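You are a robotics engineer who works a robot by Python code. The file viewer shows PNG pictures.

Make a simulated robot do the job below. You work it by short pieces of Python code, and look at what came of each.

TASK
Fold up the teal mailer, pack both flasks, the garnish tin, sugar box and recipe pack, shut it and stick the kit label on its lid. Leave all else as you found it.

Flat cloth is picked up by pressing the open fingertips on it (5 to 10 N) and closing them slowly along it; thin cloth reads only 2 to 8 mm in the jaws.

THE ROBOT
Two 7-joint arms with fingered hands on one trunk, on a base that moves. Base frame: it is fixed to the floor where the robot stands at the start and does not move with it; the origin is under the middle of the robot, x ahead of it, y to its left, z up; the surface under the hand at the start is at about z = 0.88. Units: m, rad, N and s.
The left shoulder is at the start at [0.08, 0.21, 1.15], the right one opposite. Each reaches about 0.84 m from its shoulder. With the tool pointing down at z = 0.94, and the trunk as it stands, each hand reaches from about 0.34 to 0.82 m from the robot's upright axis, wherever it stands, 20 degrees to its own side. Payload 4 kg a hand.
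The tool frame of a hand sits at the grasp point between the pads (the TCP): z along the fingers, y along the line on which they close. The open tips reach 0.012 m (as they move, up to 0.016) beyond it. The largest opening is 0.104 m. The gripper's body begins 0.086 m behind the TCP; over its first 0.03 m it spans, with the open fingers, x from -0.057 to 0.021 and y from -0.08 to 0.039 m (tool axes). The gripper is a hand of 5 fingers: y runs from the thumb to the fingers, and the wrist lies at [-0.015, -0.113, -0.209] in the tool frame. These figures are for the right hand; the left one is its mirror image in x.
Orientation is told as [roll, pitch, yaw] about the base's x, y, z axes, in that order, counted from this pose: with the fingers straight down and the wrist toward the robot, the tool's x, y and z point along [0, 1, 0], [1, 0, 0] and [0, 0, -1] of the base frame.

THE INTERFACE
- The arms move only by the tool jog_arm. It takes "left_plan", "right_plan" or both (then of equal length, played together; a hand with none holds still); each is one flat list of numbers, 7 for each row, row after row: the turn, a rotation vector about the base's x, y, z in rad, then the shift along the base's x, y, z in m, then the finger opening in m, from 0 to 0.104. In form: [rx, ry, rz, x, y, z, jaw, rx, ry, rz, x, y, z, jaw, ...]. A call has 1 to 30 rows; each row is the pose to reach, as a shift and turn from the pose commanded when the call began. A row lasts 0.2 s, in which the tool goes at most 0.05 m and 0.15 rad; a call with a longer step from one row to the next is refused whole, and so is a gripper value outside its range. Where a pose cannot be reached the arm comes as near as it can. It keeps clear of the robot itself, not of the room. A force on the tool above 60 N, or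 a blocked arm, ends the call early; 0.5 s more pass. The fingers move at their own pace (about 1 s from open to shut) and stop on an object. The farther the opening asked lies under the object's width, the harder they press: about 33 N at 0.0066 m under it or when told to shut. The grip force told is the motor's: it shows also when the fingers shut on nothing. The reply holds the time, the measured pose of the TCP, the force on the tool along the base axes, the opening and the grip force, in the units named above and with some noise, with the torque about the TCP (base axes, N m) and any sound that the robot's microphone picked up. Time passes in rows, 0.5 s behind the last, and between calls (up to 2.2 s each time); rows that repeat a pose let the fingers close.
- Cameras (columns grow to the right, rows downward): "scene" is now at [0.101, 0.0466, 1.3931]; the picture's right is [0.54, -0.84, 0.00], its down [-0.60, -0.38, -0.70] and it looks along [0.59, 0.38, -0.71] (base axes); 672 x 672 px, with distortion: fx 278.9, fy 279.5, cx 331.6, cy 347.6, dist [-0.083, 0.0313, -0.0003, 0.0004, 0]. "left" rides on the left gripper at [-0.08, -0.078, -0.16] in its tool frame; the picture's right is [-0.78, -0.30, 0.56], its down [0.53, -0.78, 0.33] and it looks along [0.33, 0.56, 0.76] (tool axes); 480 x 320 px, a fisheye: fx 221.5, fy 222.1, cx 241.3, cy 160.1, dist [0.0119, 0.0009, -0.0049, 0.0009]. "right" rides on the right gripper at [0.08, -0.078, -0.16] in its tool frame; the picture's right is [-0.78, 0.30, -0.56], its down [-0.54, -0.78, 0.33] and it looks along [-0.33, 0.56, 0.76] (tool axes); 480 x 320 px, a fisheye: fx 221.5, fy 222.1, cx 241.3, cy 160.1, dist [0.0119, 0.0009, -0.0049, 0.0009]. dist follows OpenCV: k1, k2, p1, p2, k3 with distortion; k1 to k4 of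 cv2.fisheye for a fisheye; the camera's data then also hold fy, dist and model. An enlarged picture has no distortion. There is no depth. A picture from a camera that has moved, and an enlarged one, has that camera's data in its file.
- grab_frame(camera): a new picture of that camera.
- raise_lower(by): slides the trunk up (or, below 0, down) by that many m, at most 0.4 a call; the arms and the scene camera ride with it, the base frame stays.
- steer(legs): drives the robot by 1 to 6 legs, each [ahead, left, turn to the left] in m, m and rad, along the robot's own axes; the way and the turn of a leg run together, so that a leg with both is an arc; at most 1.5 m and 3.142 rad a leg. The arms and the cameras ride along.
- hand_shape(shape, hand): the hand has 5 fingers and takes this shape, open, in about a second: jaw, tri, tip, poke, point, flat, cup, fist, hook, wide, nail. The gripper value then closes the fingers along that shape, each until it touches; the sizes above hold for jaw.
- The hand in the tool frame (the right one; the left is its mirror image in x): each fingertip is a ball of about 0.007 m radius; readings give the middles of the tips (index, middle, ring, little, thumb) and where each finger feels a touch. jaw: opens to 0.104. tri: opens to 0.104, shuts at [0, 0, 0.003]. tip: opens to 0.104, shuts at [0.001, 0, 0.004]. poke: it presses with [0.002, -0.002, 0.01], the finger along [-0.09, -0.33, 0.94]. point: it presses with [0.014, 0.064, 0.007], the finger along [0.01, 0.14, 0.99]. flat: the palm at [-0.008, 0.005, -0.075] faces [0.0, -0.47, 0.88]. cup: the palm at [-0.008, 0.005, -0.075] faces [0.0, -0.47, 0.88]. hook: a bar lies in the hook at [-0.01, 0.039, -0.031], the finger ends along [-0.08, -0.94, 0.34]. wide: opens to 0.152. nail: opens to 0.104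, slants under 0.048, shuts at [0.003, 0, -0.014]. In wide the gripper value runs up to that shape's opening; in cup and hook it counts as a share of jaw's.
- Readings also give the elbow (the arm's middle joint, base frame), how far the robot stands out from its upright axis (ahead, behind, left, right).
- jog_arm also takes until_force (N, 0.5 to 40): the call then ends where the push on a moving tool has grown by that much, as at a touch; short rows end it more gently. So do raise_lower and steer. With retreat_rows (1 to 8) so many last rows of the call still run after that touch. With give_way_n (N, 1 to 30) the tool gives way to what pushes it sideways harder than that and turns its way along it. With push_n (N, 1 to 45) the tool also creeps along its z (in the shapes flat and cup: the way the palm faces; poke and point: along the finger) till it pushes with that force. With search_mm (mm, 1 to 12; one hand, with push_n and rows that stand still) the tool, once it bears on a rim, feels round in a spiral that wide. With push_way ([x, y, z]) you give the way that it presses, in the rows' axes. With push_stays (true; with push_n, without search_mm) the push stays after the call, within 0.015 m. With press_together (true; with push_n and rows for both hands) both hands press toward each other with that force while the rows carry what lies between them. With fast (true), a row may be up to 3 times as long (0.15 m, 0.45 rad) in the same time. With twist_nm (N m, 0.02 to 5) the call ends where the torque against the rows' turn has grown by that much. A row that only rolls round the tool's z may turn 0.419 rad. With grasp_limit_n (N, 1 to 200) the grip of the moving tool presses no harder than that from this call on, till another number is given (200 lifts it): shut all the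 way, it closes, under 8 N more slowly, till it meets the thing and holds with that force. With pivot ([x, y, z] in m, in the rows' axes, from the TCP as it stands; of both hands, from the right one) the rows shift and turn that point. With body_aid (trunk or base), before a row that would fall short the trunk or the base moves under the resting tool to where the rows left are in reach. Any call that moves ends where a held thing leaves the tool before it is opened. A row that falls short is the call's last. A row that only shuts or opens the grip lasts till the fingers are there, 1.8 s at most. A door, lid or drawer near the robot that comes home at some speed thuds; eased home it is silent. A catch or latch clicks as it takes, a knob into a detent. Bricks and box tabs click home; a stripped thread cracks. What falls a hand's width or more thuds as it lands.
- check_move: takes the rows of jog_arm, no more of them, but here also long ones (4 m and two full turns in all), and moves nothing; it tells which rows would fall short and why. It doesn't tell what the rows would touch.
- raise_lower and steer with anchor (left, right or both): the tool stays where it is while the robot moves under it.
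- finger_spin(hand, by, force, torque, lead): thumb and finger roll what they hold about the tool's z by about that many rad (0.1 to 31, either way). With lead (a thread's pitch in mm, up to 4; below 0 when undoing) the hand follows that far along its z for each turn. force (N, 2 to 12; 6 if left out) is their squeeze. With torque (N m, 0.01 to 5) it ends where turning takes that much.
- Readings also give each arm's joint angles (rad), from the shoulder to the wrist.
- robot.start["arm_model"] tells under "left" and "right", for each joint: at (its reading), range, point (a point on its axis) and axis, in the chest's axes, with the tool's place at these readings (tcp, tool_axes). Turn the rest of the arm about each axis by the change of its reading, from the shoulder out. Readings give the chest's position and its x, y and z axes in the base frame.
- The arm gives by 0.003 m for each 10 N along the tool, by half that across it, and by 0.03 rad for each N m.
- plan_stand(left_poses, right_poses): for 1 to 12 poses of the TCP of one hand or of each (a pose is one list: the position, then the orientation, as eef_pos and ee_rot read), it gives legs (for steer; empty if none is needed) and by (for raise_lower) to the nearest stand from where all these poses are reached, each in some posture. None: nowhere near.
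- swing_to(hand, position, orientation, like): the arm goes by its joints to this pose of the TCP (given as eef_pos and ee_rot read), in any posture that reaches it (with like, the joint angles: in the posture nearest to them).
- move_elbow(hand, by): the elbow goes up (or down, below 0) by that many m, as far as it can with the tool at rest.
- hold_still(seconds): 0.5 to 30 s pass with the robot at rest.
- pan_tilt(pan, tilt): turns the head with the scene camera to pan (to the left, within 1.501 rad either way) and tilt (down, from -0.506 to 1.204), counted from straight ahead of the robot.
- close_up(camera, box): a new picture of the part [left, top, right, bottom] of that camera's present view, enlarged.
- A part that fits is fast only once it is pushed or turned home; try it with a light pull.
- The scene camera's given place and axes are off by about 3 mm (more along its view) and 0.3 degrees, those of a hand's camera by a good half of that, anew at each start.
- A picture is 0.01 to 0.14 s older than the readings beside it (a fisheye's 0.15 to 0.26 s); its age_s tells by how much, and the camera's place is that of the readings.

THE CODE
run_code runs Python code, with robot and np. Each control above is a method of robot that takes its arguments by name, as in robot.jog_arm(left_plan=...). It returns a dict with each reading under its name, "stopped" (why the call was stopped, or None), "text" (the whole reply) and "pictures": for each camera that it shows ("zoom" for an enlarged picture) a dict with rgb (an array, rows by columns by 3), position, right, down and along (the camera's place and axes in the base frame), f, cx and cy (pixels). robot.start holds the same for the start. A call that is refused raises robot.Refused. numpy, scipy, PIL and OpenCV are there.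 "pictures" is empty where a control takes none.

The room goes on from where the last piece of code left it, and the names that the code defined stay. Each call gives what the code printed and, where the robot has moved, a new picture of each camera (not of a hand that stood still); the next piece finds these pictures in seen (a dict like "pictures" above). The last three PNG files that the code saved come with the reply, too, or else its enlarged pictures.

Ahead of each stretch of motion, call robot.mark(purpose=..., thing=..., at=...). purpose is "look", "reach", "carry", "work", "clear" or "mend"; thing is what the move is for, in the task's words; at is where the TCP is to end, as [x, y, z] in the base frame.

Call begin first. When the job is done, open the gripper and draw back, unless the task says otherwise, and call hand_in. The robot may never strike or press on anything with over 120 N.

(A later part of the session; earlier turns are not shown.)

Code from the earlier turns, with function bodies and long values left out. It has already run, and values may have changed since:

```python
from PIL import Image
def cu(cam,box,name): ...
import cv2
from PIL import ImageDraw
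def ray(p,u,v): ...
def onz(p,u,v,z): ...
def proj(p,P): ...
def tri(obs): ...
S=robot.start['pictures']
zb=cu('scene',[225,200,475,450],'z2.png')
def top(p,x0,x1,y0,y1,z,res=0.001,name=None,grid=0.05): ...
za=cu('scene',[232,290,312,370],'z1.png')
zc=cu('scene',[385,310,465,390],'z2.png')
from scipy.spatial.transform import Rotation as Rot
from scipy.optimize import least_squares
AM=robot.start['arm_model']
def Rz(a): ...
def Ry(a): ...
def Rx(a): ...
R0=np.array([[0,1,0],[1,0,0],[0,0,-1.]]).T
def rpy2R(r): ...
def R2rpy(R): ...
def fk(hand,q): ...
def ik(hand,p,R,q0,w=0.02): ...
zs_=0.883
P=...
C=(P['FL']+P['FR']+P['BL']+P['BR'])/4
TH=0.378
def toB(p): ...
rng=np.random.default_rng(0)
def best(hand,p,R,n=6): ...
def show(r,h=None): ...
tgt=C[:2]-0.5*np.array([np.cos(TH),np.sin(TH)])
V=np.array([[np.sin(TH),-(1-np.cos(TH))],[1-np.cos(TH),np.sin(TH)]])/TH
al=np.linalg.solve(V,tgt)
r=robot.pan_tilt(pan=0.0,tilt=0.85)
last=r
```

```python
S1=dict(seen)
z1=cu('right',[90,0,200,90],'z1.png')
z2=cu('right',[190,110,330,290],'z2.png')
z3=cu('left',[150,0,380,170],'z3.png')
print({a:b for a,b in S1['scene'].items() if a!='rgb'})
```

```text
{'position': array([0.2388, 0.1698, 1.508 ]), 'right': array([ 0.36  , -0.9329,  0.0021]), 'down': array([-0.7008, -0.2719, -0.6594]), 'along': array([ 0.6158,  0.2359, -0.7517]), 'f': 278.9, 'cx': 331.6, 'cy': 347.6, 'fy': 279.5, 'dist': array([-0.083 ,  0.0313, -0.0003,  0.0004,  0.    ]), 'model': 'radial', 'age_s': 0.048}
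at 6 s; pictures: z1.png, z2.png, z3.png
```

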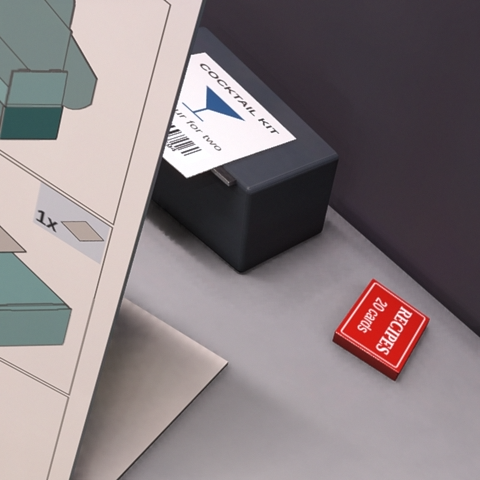

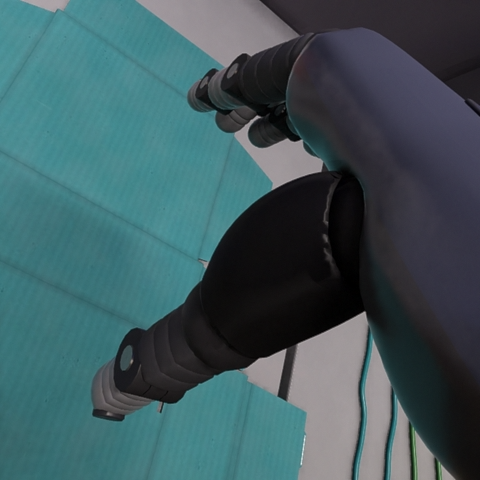

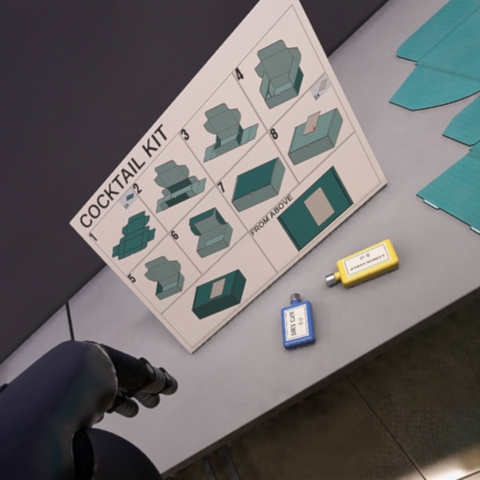

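```python
s1=cu('scene',[205,280,425,500],'z1.png')
s1a=cu('scene',[208,350,318,460],'z2.png')
s1r=cu('right',[10,90,240,320],'z3.png')
```

```text
at 6 s; pictures: z1.png, z2.png, z3.png
```

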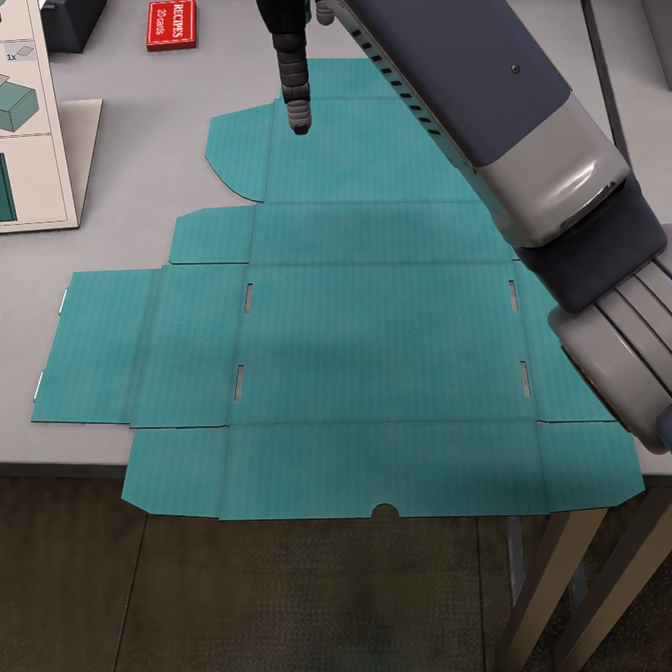

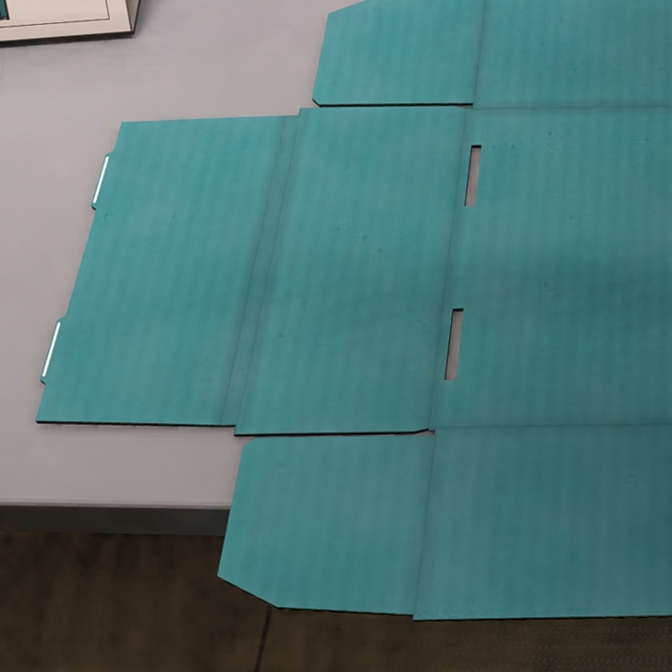

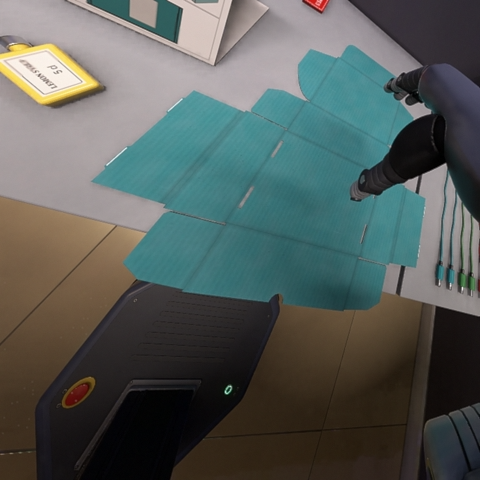

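```python
for nm,a,b,c in [('innerFront',(55,387),(37,421),(92,181)),('innerBack',(223,112),(122,122),(194,91)),('wallFrontOut',(289,434),(234,433),(163,205)),('wallBackOut',(443,126),(301,108),(246,111)),('earF1',(236,571),(218,575),(124,264)),('earF2',(299,609),(279,606),(136,279)),('frontcorner',(467,650),(414,619),(181,290))]:
    X1,e1=tri([(za,*a),(s1a,*b)]); X2,e2=tri([(s1a,*b),(s1r,*c)])
    print(nm,toB(X1),e1,toB(X2),e2, toB(onz(s1a,*b,0.883)))
def topB(p,x0,x1,y0,y1,z,res=0.001,name=None,grid=0.05,lw=None):
    xs=np.arange(x1,x0,-res);ys=np.arange(y1,y0,-res)
    X,Y=np.meshgrid(xs,ys,indexing='ij')
    uv=proj(p,toW(np.stack([X.ravel(),Y.ravel(),np.full(X.size,z)],-1))).astype(np.float32)
    im=cv2.remap(p['rgb'],uv[:,0].reshape(X.shape),uv[:,1].reshape(X.shape),cv2.INTER_LINEAR)
    I=Image.fromarray(im);d=ImageDraw.Draw(I)
    if grid:
        for x in np.arange(np.ceil(x0/grid)*grid,x1,grid):
            r=(x1-x)/res; d.line([(0,r),(12,r)],fill='yellow'); d.text((14,r-5),'%.2f'%x,fill='yellow')
            for y in np.arange(np.ceil(y0/grid)*grid,y1,grid):
                c=(y1-y)/res; d.point([(c,r),(c+1,r),(c,r+1),(c-1,r),(c,r-1)],fill='red')
        for y in np.arange(np.ceil(y0/grid)*grid,y1,grid):
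            c=(y1-y)/res; d.line([(c,0),(c,12)],fill='yellow'); d.text((c-10,14),'%.2f'%y,fill='yellow')
    if name: I.save(name)
    return I
def toW(p): return np.array(p)@Rz(TH).T+[C[0],C[1],0]
topB(s1,-0.2,0.45,-0.33,0.33,0.883,0.000625,'t1.png')
topB(zb,-0.2,0.45,-0.33,0.33,0.883,0.000625,'t2.png')
```

```text
innerFront [-0.0749  0.29    0.8807] [0.0004 0.0004] [-0.0735  0.2898  0.8774] [0.0019 0.0019] [-0.0762  0.2893  0.883 ]
innerBack [0.0785 0.2927 0.8792] [0.0004 0.0004] [0.0779 0.2903 0.8796] [0.0024 0.0024] [0.0756 0.2913 0.883 ]
wallFrontOut [-0.0802  0.2083  0.8795] [0.0007 0.0007] [-0.0783  0.2091  0.8754] [0.0012 0.0012] [-0.0822  0.2078  0.883 ]
wallBackOut [0.0865 0.2099 0.8787] [0.0003 0.0003] [0.085  0.2072 0.8811] [0.0022 0.0022] [0.0831 0.2087 0.883 ]
earF1 [-0.139   0.2032  0.8791] [0.0005 0.0005] [-0.1402  0.1993  0.8826] [0.0031 0.0031] [-0.1408  0.2024  0.883 ]
earF2 [-0.1529  0.1769  0.883 ] [0.0001 0.0001] [-0.1515  0.1765  0.88  ] [0.0012 0.0012] [-0.1529  0.1769  0.883 ]
frontcorner [-0.1572  0.125   0.8809] [0.0006 0.0006] [-0.1562  0.1248  0.8782] [0.0013 0.0013] [-0.1583  0.1251  0.883 ]
at 6 s; pictures: t1.png, t2.png
```

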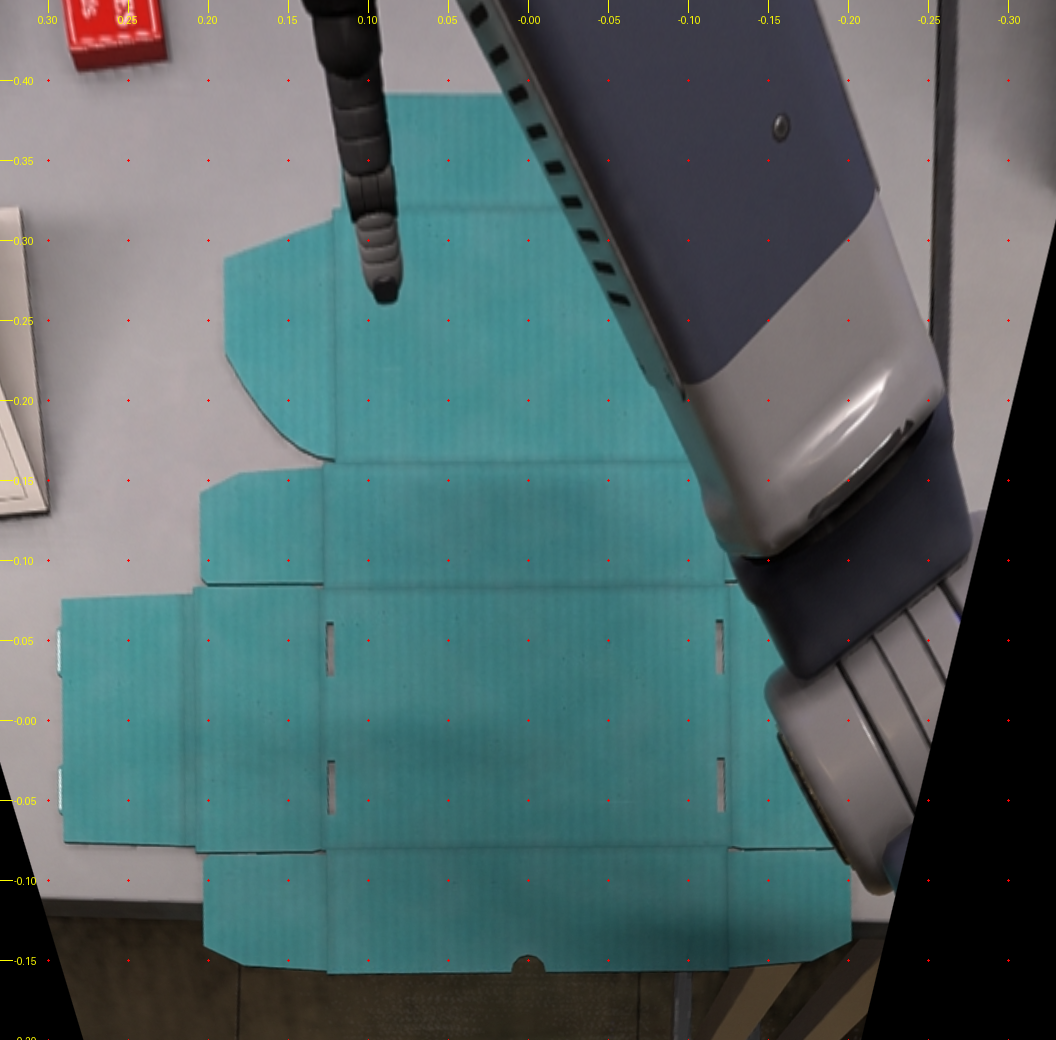

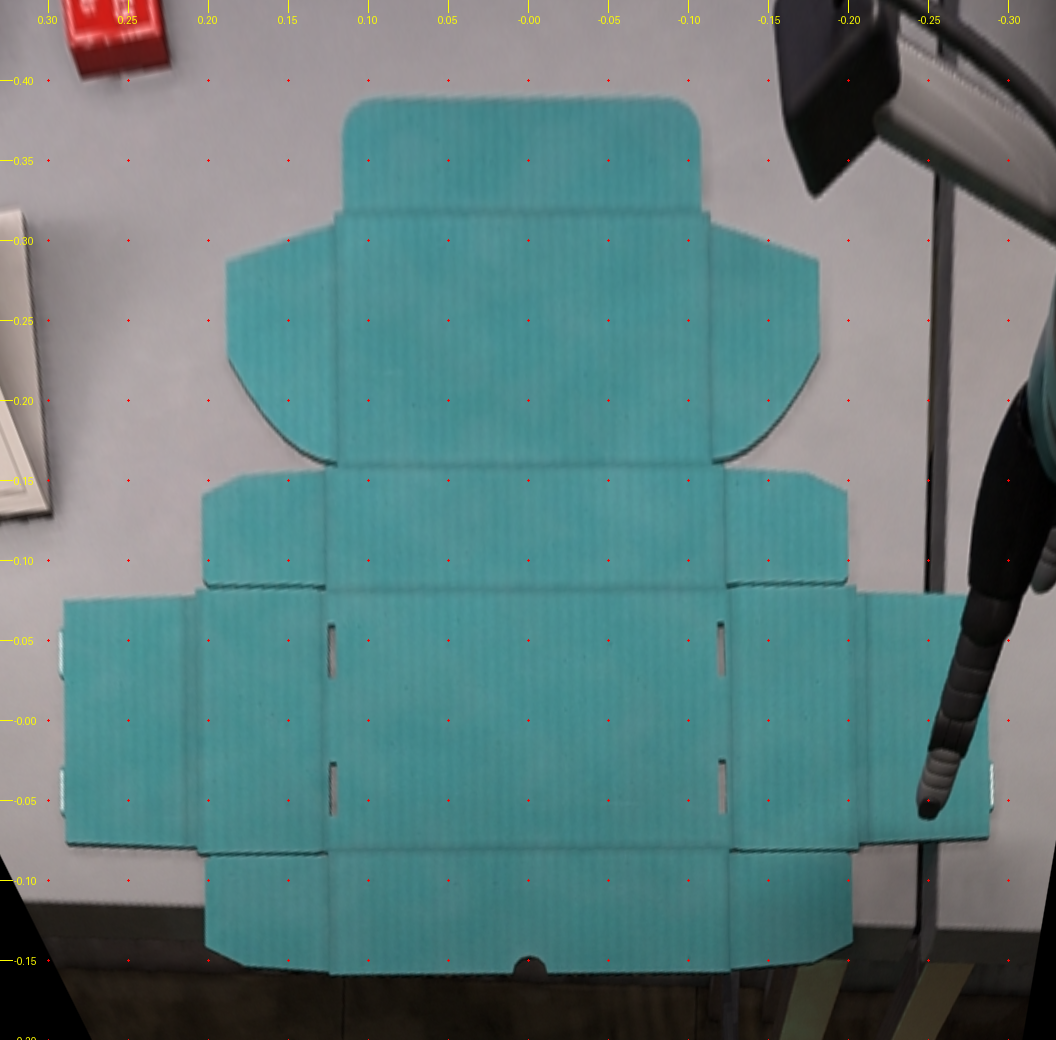

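```python
z1=cu('right',[195,240,245,290],'z1.png')
z2=cu('right',[235,120,295,180],'z2.png')
z3=cu('scene',[275,265,335,325],'z3.png')
```

```text
at 6 s; pictures: z1.png, z2.png, z3.png
```

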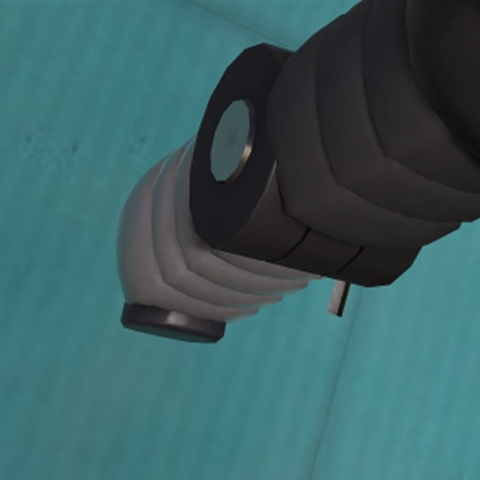

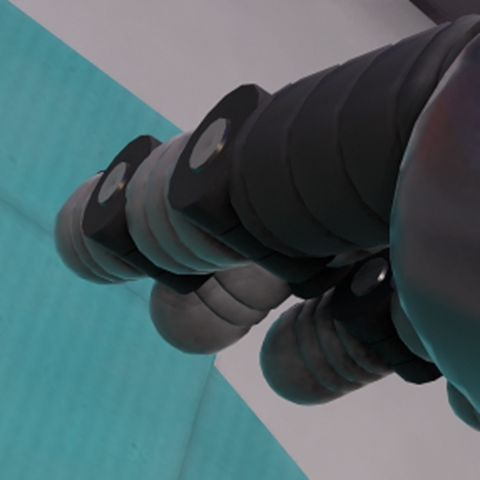

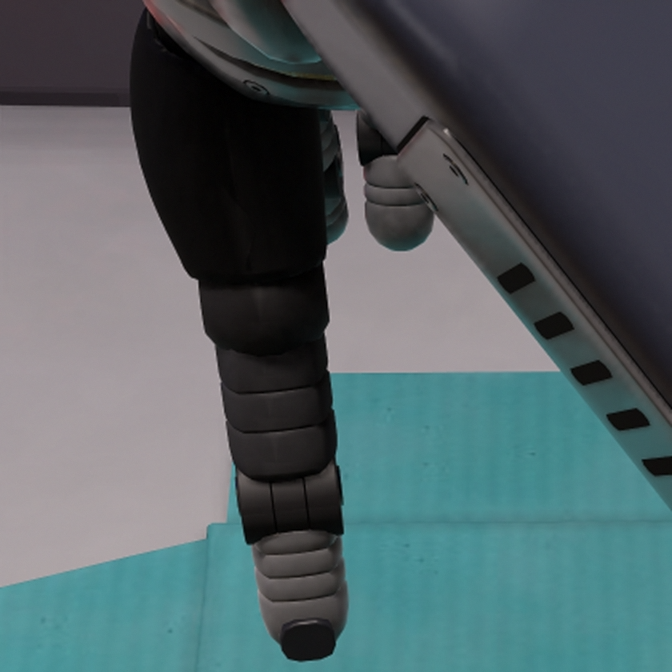

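```python
def pose(r,h): return np.array(r[h+'_eef_pos']),rpy2R(r[h+'_ee_rot'])
def planeview(p,O,ex,ey,w,hh,res,name=None,grid=0.02):
    # image right=ex, image down=ey ; w,hh = (min,max)
    a=np.arange(w[0],w[1],res);b=np.arange(hh[0],hh[1],res)
    Bv,Av=np.meshgrid(b,a,indexing='ij')
    Pw=np.array(O)+Av.ravel()[:,None]*np.array(ex)+Bv.ravel()[:,None]*np.array(ey)
    uv=proj(p,Pw).astype(np.float32)
    im=cv2.remap(p['rgb'],uv[:,0].reshape(Av.shape),uv[:,1].reshape(Av.shape),cv2.INTER_LINEAR)
    I=Image.fromarray(im);d=ImageDraw.Draw(I)
    for y in np.arange(np.ceil(hh[0]/grid)*grid,hh[1],grid):
        r_=(y-hh[0])/res; d.text((2,r_-5),'%.2f'%y,fill='yellow')
        for x in np.arange(np.ceil(w[0]/grid)*grid,w[1],grid):
            c=(x-w[0])/res; d.point([(c,r_),(c+1,r_),(c,r_+1),(c-1,r_),(c,r_-1)],fill='red')
    for x in np.arange(np.ceil(w[0]/grid)*grid,w[1],grid):
        d.text(((x-w[0])/res-10,2),'%.2f'%x,fill='yellow')
    if name: I.save(name)
    return I
pR,RR=pose(last,'right')
zz=cu('right',[190,110,370,290],'z1.png')
planeview(zz,pR+RR[:,0]*0.003,RR[:,1],RR[:,2],(-0.11,0.11),(-0.15,0.03),0.0003,'t1.png')
pL0,RL0=pose(robot.start,'left')
planeview(S['scene'],pL0,RL0[:,1],RL0[:,2],(-0.2,0.11),(-0.28,0.03),0.0004,'t2.png')
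```

```text
at 6 s; pictures: z1.png, t1.png, t2.png
```

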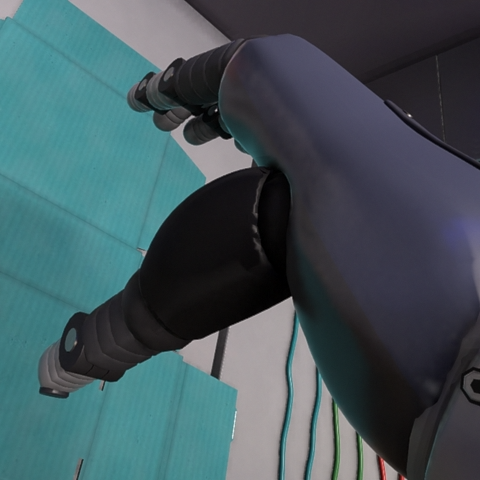

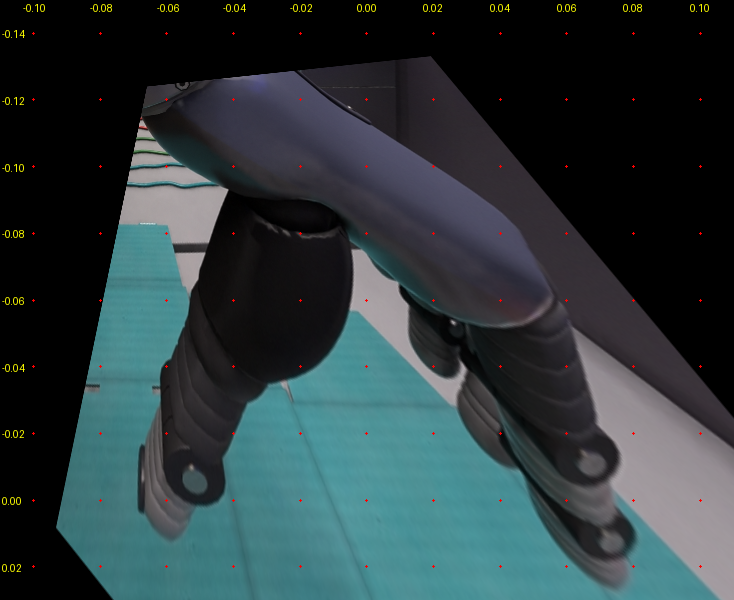

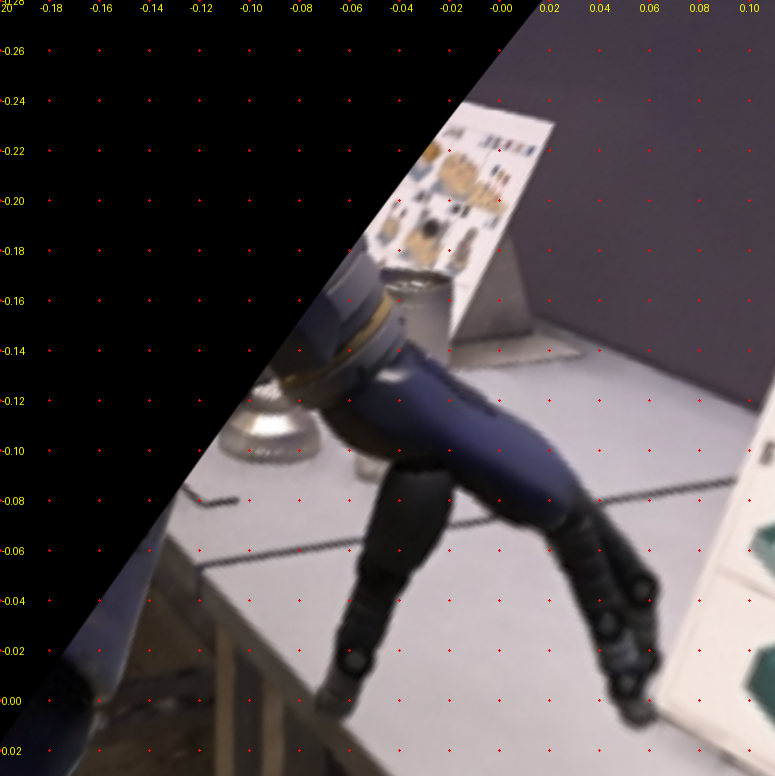

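```python
from scipy.interpolate import PchipInterpolator
ZT=0.88
def RB(yaw=0,pitch=0,roll=0):
    # degrees, in the box frame: pitch>0 swings the fingers forward, roll about the hand's forward axis, then yaw
    return Rz(TH+np.radians(yaw))@Ry(-np.radians(pitch))@Rx(np.radians(roll))@R0
def W(x,y,z): return toW([x,y,z+ZT])
def Bq(p): return toB(p)-[0,0,ZT]
cmd={}; jaw={'left':0.104,'right':0.104}
def sync(r,hands=('left','right')):
    for h in hands: cmd[h]=pose(r,h)
sync(last)
def tipsW(r,h):
    p,R=pose(r,h); return p+np.array(r[h+'_fingertips'])@R.T
def st(r,hands=('left','right')):
    for h in hands:
        p,R=pose(r,h); e=np.degrees(Rot.from_matrix(Rz(-TH)@R@R0.T).as_euler('xyz'))
        print(h,'B',Bq(p),'roll,-pitch,yaw',e.round(1),'F',(np.array(r[h+'_contact_force'])@Rz(TH)).round(1),'T',(np.array(r[h+'_wrist_torque'])@Rz(TH)).round(2),'open',r[h+'_opening'],'grip',r[h+'_grasp_force'],'q',np.round(r[h+'_joint angles'],2))
    known=('time_s','_eef_pos','_ee_rot','contact_force:','wrist_torque','_opening','grasp_force','_shape','_fingertips','joint angles','_elbow','trunk travel','robot x','stands out','chest ','head pan')
    for l in r['text'].split('\n'):
        if not any(k in l for k in known): print('  >',l)
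    if r['stopped']: print('STOPPED',r['stopped'])
def mkpath(h,wps,start=None):
    p0,R0_=cmd[h] if start is None else start[:2]
    j0=jaw[h] if start is None else start[2]
    Ps=[p0]+[np.array(w[0],float) for w in wps]; Rs=[R0_]+[w[1] for w in wps]
    Js=[j0]
    for w in wps: Js.append(w[2] if len(w)>2 and w[2] is not None else Js[-1])
    d=[max(np.linalg.norm(Ps[i+1]-Ps[i])/0.05,Rot.from_matrix(Rs[i+1]@Rs[i].T).magnitude()/0.15,abs(Js[i+1]-Js[i])/0.025,1e-3) for i in range(len(wps))]
    return np.array(Ps),Rs,np.array(Js),np.array(d)
def sample(Ps,Rs,Js,s,u):
    f=PchipInterpolator(s,Ps)(u); j=np.interp(u,s,Js); out=[]
    for k,x in enumerate(u):
        i=min(np.searchsorted(s,x,side='right')-1,len(s)-2); t=(x-s[i])/(s[i+1]-s[i])
        out.append((f[k],Rot.from_rotvec(Rot.from_matrix(Rs[i+1]@Rs[i].T).as_rotvec()*t).as_matrix()@Rs[i],j[k]))
    return out
def ease(n,a=0.25):
    t=np.linspace(0,1,401); v=np.minimum(1,np.minimum(t,1-t)/a+0.25); c=np.cumsum(v); c=(c-c[0])/(c[-1]-c[0])
    return np.interp(np.arange(1,n+1)/n,t,c)
def plan(L=None,R=None,speed=0.8,n=None,together=False):
    hs={h:mkpath(h,w) for h,w in (('left',L),('right',R)) if w}
    if together:
        d=np.max([v[3] for v in hs.values()],0); hs={h:v[:3]+(d,) for h,v in hs.items()}
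    tot=max(v[3].sum() for v in hs.values())
    N=n or max(2,int(np.ceil(tot/speed*1.2)))
    while True:
        out={};ok=True
        for h,(Ps,Rs,Js,d) in hs.items():
            s=np.r_[0,np.cumsum(d)]; s/=s[-1]
            out[h]=sample(Ps,Rs,Js,s,ease(N)); prev=cmd[h]
            for x in out[h]:
                if np.linalg.norm(x[0]-prev[0])>0.049 or Rot.from_matrix(x[1]@prev[1].T).magnitude()>0.147: ok=False
                prev=x
        if ok: return out
        N+=1
def rows(h,seq):
    p0,R0_=cmd[h]; o=[]
    for p,R,j in seq: o+=list(Rot.from_matrix(R@R0_.T).as_rotvec())+list(p-p0)+[float(j)]
    return [float(x) for x in o]
def check(pl):
    N=len(next(iter(pl.values()))); idx=np.unique(np.linspace(0,N-1,min(N,30)).round().astype(int))
    r=robot.check_move(**{h+'_plan':rows(h,[s[i] for i in idx]) for h,s in pl.items()}); print(N,'rows:',r['text']); return r
def run(pl,hold=0,quiet=False,**kw):
    global last
    pl={h:list(s)+[s[-1]]*hold for h,s in pl.items()}
    N=len(next(iter(pl.values())))
    for a in range(0,N,30):
        part={h:s[a:a+30] for h,s in pl.items()}
        r=robot.jog_arm(**{h+'_plan':rows(h,s) for h,s in part.items()},**kw); last=r
        for h,s in part.items():
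            p,R=pose(r,h)
            if r['stopped'] or 'push_n' in kw or 'give_way_n' in kw or np.linalg.norm(p-s[-1][0])>0.008:
                if not r['stopped'] and np.linalg.norm(p-s[-1][0])>0.008: print('!! short',h,Bq(s[-1][0]),Bq(p))
                cmd[h]=(p,R if r['stopped'] else s[-1][1])
            else: cmd[h]=s[-1][:2]
            jaw[h]=s[-1][2]
        if r['stopped']: break
    if not quiet: st(r,tuple(pl))
    return r
def mark(purpose,thing,at): robot.mark(purpose=purpose,thing=thing,at=[round(float(x),3) for x in at])
mark('reach','teal mailer',W(-0.24,-0.11,0.0))
r=robot.hand_shape(shape='flat',hand='right'); last=r
print(r['right_fingertips'],r['right_opening']); st(r)
```

```text
[[0.0118, 0.0957, -0.025], [-0.0109, 0.104, -0.0173], [-0.0317, 0.0943, -0.0195], [-0.0541, 0.0732, -0.0334], [0.0479, 0.0514, -0.045]] 0.0
left B [-0.2542  0.656   0.3161] roll,-pitch,yaw [-0.2  0.1 -0.6] F [ 0.9 -0.1  0.2] T [0.01 0.04 0.03] open 0.1036 grip 0.1 q [ 1.74  1.36 -0.5   1.13  1.32 -1.93 -0.76]
right B [0.0705 0.0515 0.2601] roll,-pitch,yaw [-0.1  0.1 -0.5] F [0.5 0.2 0. ] T [0. 0. 0.] open 0.0 grip 0.1 q [-0.28  1.19 -0.52  1.26  0.12 -1.84  0.7 ]
at 6 s; pictures: scene, right
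```

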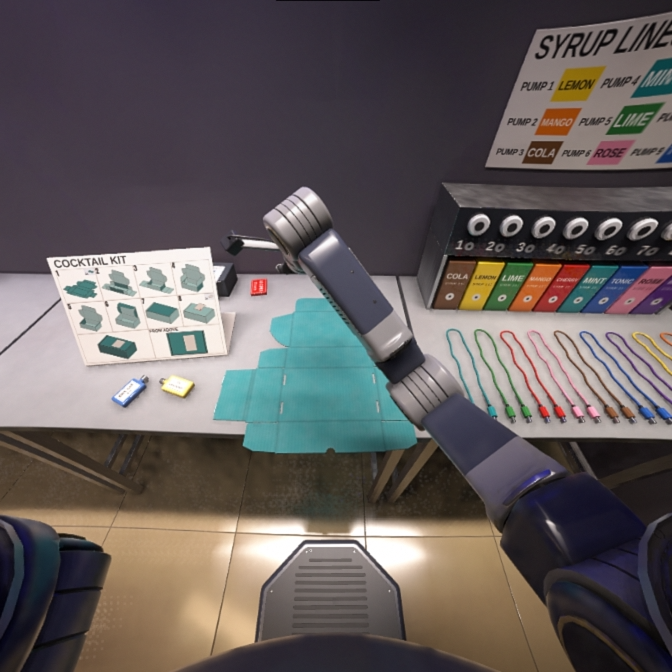

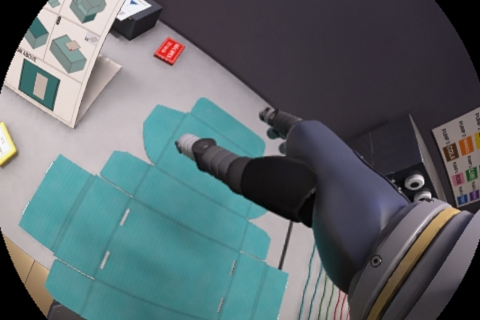

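```python
MCP=np.array([[0.008,0.025,-0.075],[-0.011,0.027,-0.08],[-0.029,0.025,-0.078],[-0.046,0.018,-0.078],[0.0,-0.03,-0.09]])
def handpts(h,p,R,tips,n=9):
    m=MCP.copy()
    if h=='left': m[:,0]*=-1
    tips=np.array(tips); pts=[];rad=[];ids=[]
    for i in range(5):
        for t in np.linspace(0,1,n):
            pts.append(m[i]*(1-t)+tips[i]*t); rad.append((0.016 if i==4 else 0.010)*(1-t)+0.007*t); ids.append((i,round(t,2)))
    return Bq(p+np.array(pts)@R.T),np.array(rad),ids
FLAT=np.array(last['right_fingertips'])
def at_tip(tip_tool,b,R): return W(*b)-R@np.array(tip_tool)
def wall_angle(P,rad,ids,x0=-0.080,L=0.078):
    for a in np.arange(140,-30,-0.5):
        d=np.array([-np.cos(np.radians(a)),np.sin(np.radians(a))])
        q=np.stack([P[:,0]-x0,P[:,2]-0.0015],-1); s=np.clip(q@d,0,L)
        dist=np.linalg.norm(q-s[:,None]*d,axis=1)-rad-0.0013
        if dist.min()<0: k=dist.argmin(); return a,ids[k],s[k].round(3),P[k,1].round(3)
    return None
def arcF(a,r=0.06):
    a=np.radians(a); return (-0.080-r*np.cos(a)-0.0085*np.sin(a),-0.055,0.0015+r*np.sin(a)-0.0085*np.cos(a))
Rf=RB(35,3)
appr=[(-0.06,-0.03,0.19),(-0.185,-0.055,0.06),(-0.19,-0.055,-0.02),(-0.172,-0.055,-0.038),(-0.146,-0.055,-0.038)]
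fold=[(-0.143,-0.055,-0.01),(-0.135,-0.055,0.016),arcF(48),arcF(65),arcF(82),arcF(98),arcF(113)]
for b in appr+fold:
    P_,rad,ids=handpts('right',at_tip(FLAT[1],b,Rf),Rf,FLAT)
    dx=np.maximum(-0.119-P_[:,0],0); dz=np.maximum(np.maximum(P_[:,2],-0.04-P_[:,2]),0)
    print(np.round(b,3),wall_angle(P_,rad,ids),'table clr',(np.hypot(dx,dz)-rad).min().round(3))
Rw=[(at_tip(FLAT[1],appr[0],RB(20,0)),RB(20,0))]+[(at_tip(FLAT[1],b,Rf),Rf) for b in appr[1:]]
RLh=RB(-30)
Lw=[(W(-0.09,0.33,0.22),RB(-15),0.08),(W(0.015,0.09,0.08),RLh,0.06),(W(0.02,0.06,0.028),RLh,0.06)]
pl=plan(L=Lw,R=Rw); check(pl)
pl2=plan(R=Rw+[(at_tip(FLAT[1],b,Rf),Rf) for b in fold]); check(pl2)
```

```text
[-0.06 -0.03  0.19] None table clr 0.183
[-0.185 -0.055  0.06 ] None table clr 0.081
[-0.19  -0.055 -0.02 ] None table clr 0.06
[-0.172 -0.055 -0.038] None table clr 0.042
[-0.146 -0.055 -0.038] (np.float64(-4.5), (3, np.float64(0.75)), np.float64(0.078), np.float64(-0.115)) table clr 0.016
[-0.143 -0.055 -0.01 ] (np.float64(16.5), (3, np.float64(0.62)), np.float64(0.078), np.float64(-0.118)) table clr 0.013
[-0.135 -0.055  0.016] (np.float64(36.0), (3, np.float64(0.75)), np.float64(0.078), np.float64(-0.115)) table clr 0.014
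[-0.126 -0.055  0.04 ] (np.float64(54.5), (3, np.float64(1.0)), np.float64(0.071), np.float64(-0.109)) table clr 0.034
[-0.113 -0.055  0.052] (np.float64(68.5), (3, np.float64(1.0)), np.float64(0.073), np.float64(-0.109)) table clr 0.045
[-0.097 -0.055  0.06 ] (np.float64(85.5), (2, np.float64(1.0)), np.float64(0.061), np.float64(-0.078)) table clr 0.053
[-0.08  -0.055  0.062] (np.float64(101.0), (2, np.float64(1.0)), np.float64(0.062), np.float64(-0.078)) table clr 0.055
[-0.064 -0.055  0.06 ] (np.float64(115.0), (2, np.float64(1.0)), np.float64(0.063), np.float64(-0.078)) table clr 0.053
23 rows: right hand would fall short: row 13, 14, 15, 16, 17, 18, 19, 20, 21, 22, 23 (row 13: the arm would meet the robot's body; short by 0.015 m and 0.017 rad; another posture of the arm reaches the last pose; with body_aid the robot looks for a place from which the rows are in reach)
left fingertips at the last pose, as now bent (base frame): [[0.655, 0.361, 0.906], [0.658, 0.378, 0.905], [0.662, 0.394, 0.909], [0.661, 0.409, 0.928], [0.54, 0.384, 0.906]]
right fingertips at the last pose, as now bent (base frame): [[0.463, 0.213, 0.85], [0.487, 0.208, 0.842], [0.499, 0.188, 0.845], [0.505, 0.158, 0.857], [0.408, 0.196, 0.868]]
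23 rows: right hand would fall short: row 11, 12, 13, 14, 15, 16, 17, 18 (row 11: the arm would meet the robot's body; short by 0.027 m and 0.035 rad; another posture of the arm reaches the last pose; with body_aid the robot looks for a place from which the rows are in reach)
right fingertips at the last pose, as now bent (base frame): [[0.539, 0.244, 0.948], [0.563, 0.238, 0.94], [0.575, 0.218, 0.943], [0.581, 0.188, 0.955], [0.484, 0.226, 0.966]]
at 6 s; pictures: scene
```

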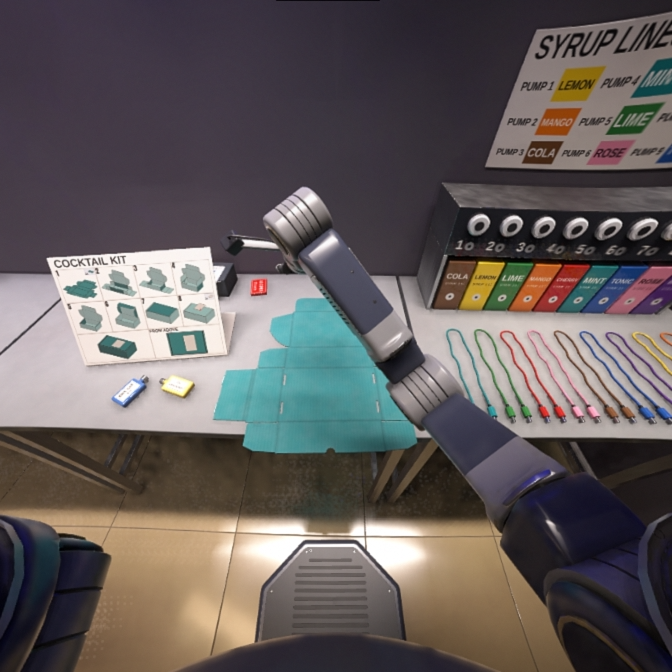

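```python
def short(pl):
    N=len(next(iter(pl.values()))); idx=np.unique(np.linspace(0,N-1,min(N,30)).round().astype(int))
    r=robot.check_move(**{h+'_plan':rows(h,[s[i] for i in idx]) for h,s in pl.items()})
    return str(N)+' rows: '+' | '.join(l[:230] for l in r['text'].split('\n') if 'fingertips' not in l)
def front_plan(yaw,pitch,Y,roll=0):
    Rf=RB(yaw,pitch,roll)
    # leading fingertip (in X) is the reference
    off=(FLAT[:4]@Rf.T)@Rz(TH); k=2
    ap=[(-0.05,Y,0.19),(-0.178,Y,0.05),(-0.18,Y,-0.015),(-0.165,Y,-0.034),(-0.144,Y,-0.034)]
    fo=[(-0.141,Y,-0.01),(-0.134,Y,0.016)]+[(arcF(a,0.056)[0],Y,arcF(a,0.056)[2]) for a in (48,65,82,98,115)]
    A=[(at_tip(FLAT[k],ap[0],RB(yaw*0.6,0)),RB(yaw*0.6,0))]+[(at_tip(FLAT[k],b,Rf),Rf) for b in ap[1:]]
    return A,[(at_tip(FLAT[k],b,Rf),Rf) for b in fo]
for yaw,pitch,Y in [(45,0,-0.06),(55,0,-0.05),(65,5,-0.04),(45,-10,-0.07),(30,-10,-0.08)]:
    A,F_=front_plan(yaw,pitch,Y)
    print(yaw,pitch,Y,short(plan(R=A+F_)))
    print('    ',[wall_angle(*handpts('right',p,R,FLAT)) and (float(wall_angle(*handpts('right',p,R,FLAT))[0]),float(wall_angle(*handpts('right',p,R,FLAT))[3])) for p,R in A+F_])
```

```text
45 0 -0.06 22 rows: right hand would fall short: row 11, 12, 13, 14 (row 11: the arm would meet the robot's body; short by 0.006 m and 0.017 rad; another posture of the arm reaches the last pose; with body_aid the robot looks for a place from which t
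     [None, None, None, None, (4.5, -0.107), (20.5, -0.103), (38.0, -0.099), (56.5, -0.091), (70.0, -0.091), (84.0, -0.091), (97.5, -0.06), (114.5, -0.06)]
55 0 -0.05 21 rows: every row is in reach
     [None, None, None, (-7.5, -0.085), (11.0, -0.111), (26.5, -0.105), (43.0, -0.095), (60.5, -0.08), (74.5, -0.08), (88.5, -0.08), (101.0, -0.08), (114.5, -0.05)]
65 5 -0.04 21 rows: every row is in reach
     [None, None, None, (-3.5, -0.088), (15.5, -0.12), (29.5, -0.107), (45.5, -0.101), (63.5, -0.07), (78.5, -0.07), (92.5, -0.07), (105.0, -0.07), (118.5, -0.07)]
45 -10 -0.07 21 rows: right hand would fall short: row 11, 12 (row 11: the arm would meet the robot's body; short by 0.005 m and 0.017 rad; another posture of the arm reaches the last pose; with body_aid the robot looks for a place from which the rows 
     [None, None, None, (-8.5, -0.099), (13.5, -0.116), (28.0, -0.112), (43.5, -0.109), (59.5, -0.099), (72.5, -0.099), (85.5, -0.099), (98.0, -0.099), (114.5, -0.07)]
30 -10 -0.08 22 rows: right hand would fall short: row 11, 12, 13, 14 (row 11: the arm would meet the robot's body; short by 0.004 m and 0.0 rad; another posture of the arm reaches the last pose; with body_aid the robot looks for a place from which the
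     [None, None, None, None, (5.0, -0.115), (20.5, -0.113), (38.0, -0.113), (54.0, -0.109), (67.0, -0.109), (81.5, -0.08), (97.5, -0.08), (114.5, -0.08)]
at 6 s; pictures: scene
```

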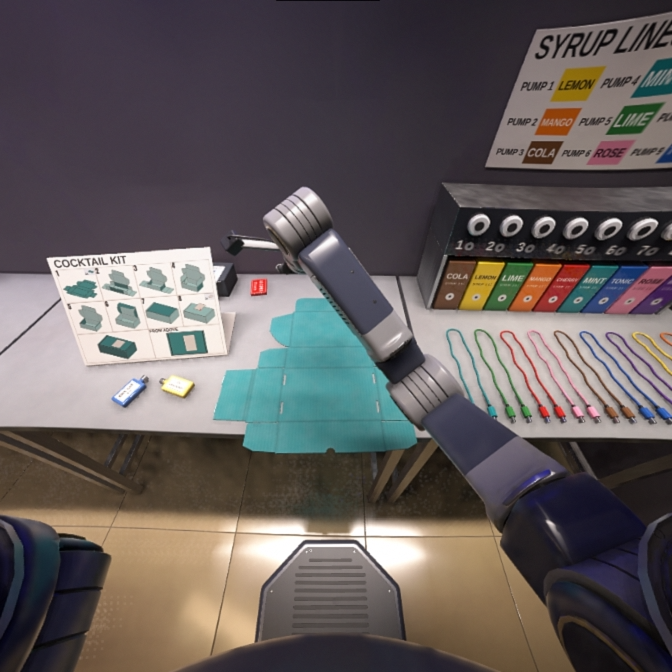

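```python
Rf=RB(56,3); Yf=-0.05
ap=[(-0.06,Yf+0.03,0.19),(-0.178,Yf,0.06),(-0.183,Yf,-0.012),(-0.168,Yf,-0.035)]
A=[(at_tip(FLAT[2],ap[0],RB(33,0)),RB(33,0))]+[(at_tip(FLAT[2],b,Rf),Rf) for b in ap[1:]]
pl=plan(L=Lw,R=A); s=short(pl); print(s)
assert 'every row' in s
mark('reach','teal mailer',Lw[-1][0])
r=run(pl)
mark('work','teal mailer',W(0.02,0.06,0.012))
r=run(plan(L=[(W(0.02,0.06,0.004),RLh,0.06)],n=6),until_force=3)
print(Bq(tipsW(r,'left')))
r=run({'left':[cmd['left']+(0.06,)]*5},push_n=12,push_stays=True)
print(Bq(tipsW(r,'left')))
```

```text
23 rows: every row is in reach
left B [0.0187 0.0599 0.0296] roll,-pitch,yaw [ -0.1   0.2 -30.1] F [ 0.5  0.2 -0.3] T [-0.    0.02  0.01] open 0.0613 grip 0.1 q [ 0.65  0.75 -1.32  1.62  0.57 -1.15  0.27]
right B [-0.246  -0.1093 -0.0577] roll,-pitch,yaw [ 0.1 -3.1 55.9] F [0.4 0.1 0.7] T [-0.02  0.04 -0.01] open 0.0 grip 0.0 q [ 0.36 -0.59 -0.15  2.07  0.6  -1.28 -1.35]
  > left joints allow a turn about the tool's z of: [2.793, -1.745]
  > right joints allow a turn about the tool's z of: [0.0, -1.222]
left B [0.0201 0.0596 0.0157] roll,-pitch,yaw [ -0.1   0.2 -30.1] F [ 0.1 -0.3 -0.7] T [-0.01  0.03 -0.01] open 0.0609 grip 0.1 q [ 0.65  0.72 -1.33  1.59  0.55 -1.11  0.26]
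  > left joints allow a turn about the tool's z of: [2.793, -1.745]
  > stopped in row 5 (left hand): the force on the tool changed by as much as was asked; the commanded pose now lies on the row's line, as far along as the tool got
STOPPED stopped in row 5 (left hand): the force on the tool changed by as much as was asked; the commanded pose now lies on the row's line, as far along as the tool got
[[ 0.0487  0.0354  0.0115]
 [ 0.0585  0.051   0.0122]
 [ 0.0669  0.0633  0.0159]
 [ 0.0758  0.0776  0.0273]
 [-0.013   0.079   0.0128]]
left B [0.0188 0.0579 0.0142] roll,-pitch,yaw [ -0.1  -0.3 -30.2] F [-0.1 -1.1 11.5] T [ 0.    0.   -0.02] open 0.0605 grip 0.0 q [ 0.65  0.72 -1.33  1.58  0.55 -1.1   0.25]
  > left_mean force: [-0.27, 0.1, 11.01]
  > left_still pressing with: 12
  > left_touch: [[-0.01, 0.0394, 0.0119], [0.0094, 0.0364, 0.0112], -, -, [-0.0042, -0.0432, 0.012]]
  > right_mean force: [-0.03, 0.12, -0.05]
  > left joints allow a turn about the tool's z of: [2.618, -1.92]
[[ 0.0474  0.0336  0.0103]
 [ 0.0572  0.0492  0.011 ]
 [ 0.0656  0.0616  0.0148]
 [ 0.0745  0.0759  0.0261]
 [-0.0142  0.0774  0.011 ]]
at 15 s; pictures: scene, right, left
```

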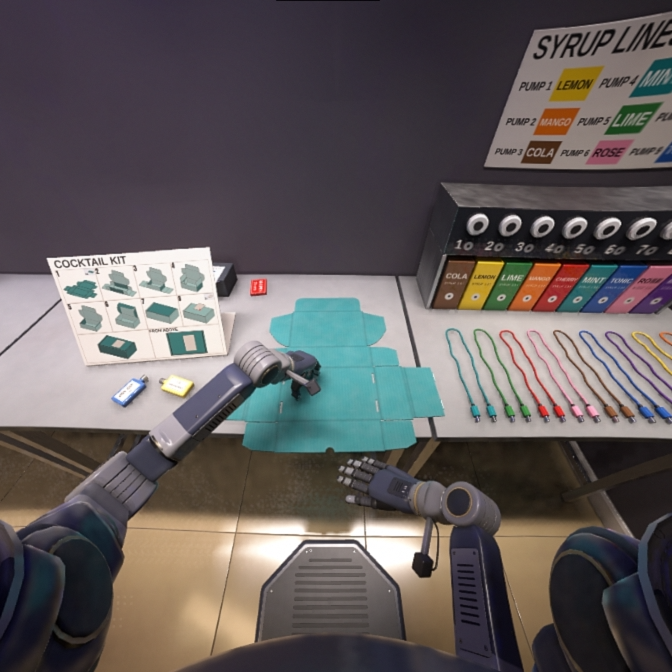

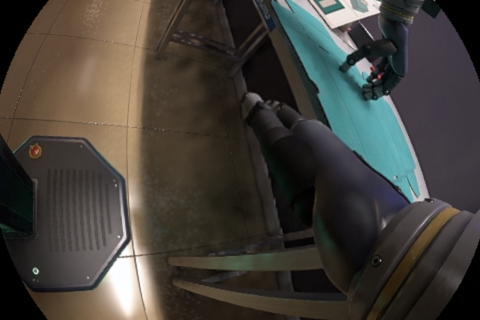

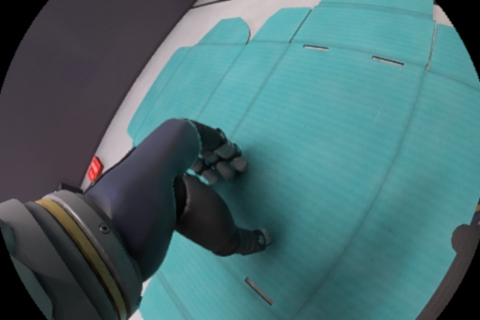

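```python
fo=[(-0.147,Yf,-0.026),(-0.141,Yf,-0.006),(-0.134,Yf,0.016)]+[(arcF(a,0.056)[0],Yf,arcF(a,0.056)[2]) for a in (48,65,82,98,116)]
F_=[(at_tip(FLAT[2],b,Rf),Rf) for b in fo]
pl=plan(R=F_,speed=0.3); s=short(pl); print(s)
mark('work','teal mailer',F_[-1][0])
r=run(pl,hold=3); st(r,('left',))
print(Bq(tipsW(r,'right')), wall_angle(*handpts('right',*pose(r,'right'),r['right_fingertips'])))
z1=cu('scene',[210,290,460,540],'z1.png')
```

```text
13 rows: every row is in reach
right B [-0.1424 -0.1098  0.0344] roll,-pitch,yaw [-0.3 -3.4 56.4] F [-3.5  0.5  1.5] T [ 0.02 -0.28  0.18] open 0.0 grip 0.1 q [ 0.33 -0.07 -0.28  2.07  0.58 -1.6  -0.91]
  > left_mean force: [3.48, -0.7, 11.7]
  > left_still pressing with: 12
  > left_touch: [-, [0.0088, 0.0374, 0.0119], -, -, [-0.003, -0.0431, 0.0112]]
  > right_mean force: [-2.93, 0.21, 0.82]
  > right_touch: [-, -, -, [-0.06, 0.0822, -0.0367], -]
  > right joints allow a turn about the tool's z of: [1.92, -3.491]
left B [0.0206 0.0588 0.0154] roll,-pitch,yaw [  0.   -0.4 -30. ] F [ 3.7 -1.8 12. ] T [ 0.04 -0.01  0.06] open 0.0617 grip 0.1 q [ 0.65  0.72 -1.33  1.58  0.55 -1.1   0.26]
  > left_mean force: [3.48, -0.7, 11.7]
  > left_still pressing with: 12
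  > left_touch: [-, [0.0088, 0.0374, 0.0119], -, -, [-0.003, -0.0431, 0.0112]]
  > right_mean force: [-2.93, 0.21, 0.82]
  > right_touch: [-, -, -, [-0.06, 0.0822, -0.0367], -]
  > right joints allow a turn about the tool's z of: [1.92, -3.491]
[[-0.1003 -0.0249  0.0649]
 [-0.076  -0.028   0.0601]
 [-0.0628 -0.0482  0.0653]
 [-0.0557 -0.0782  0.0764]
 [-0.1459 -0.0427  0.0843]] (np.float64(114.0), (3, np.float64(1.0)), np.float64(0.078), np.float64(-0.078))
at 19 s; pictures: scene, right, z1.png
```

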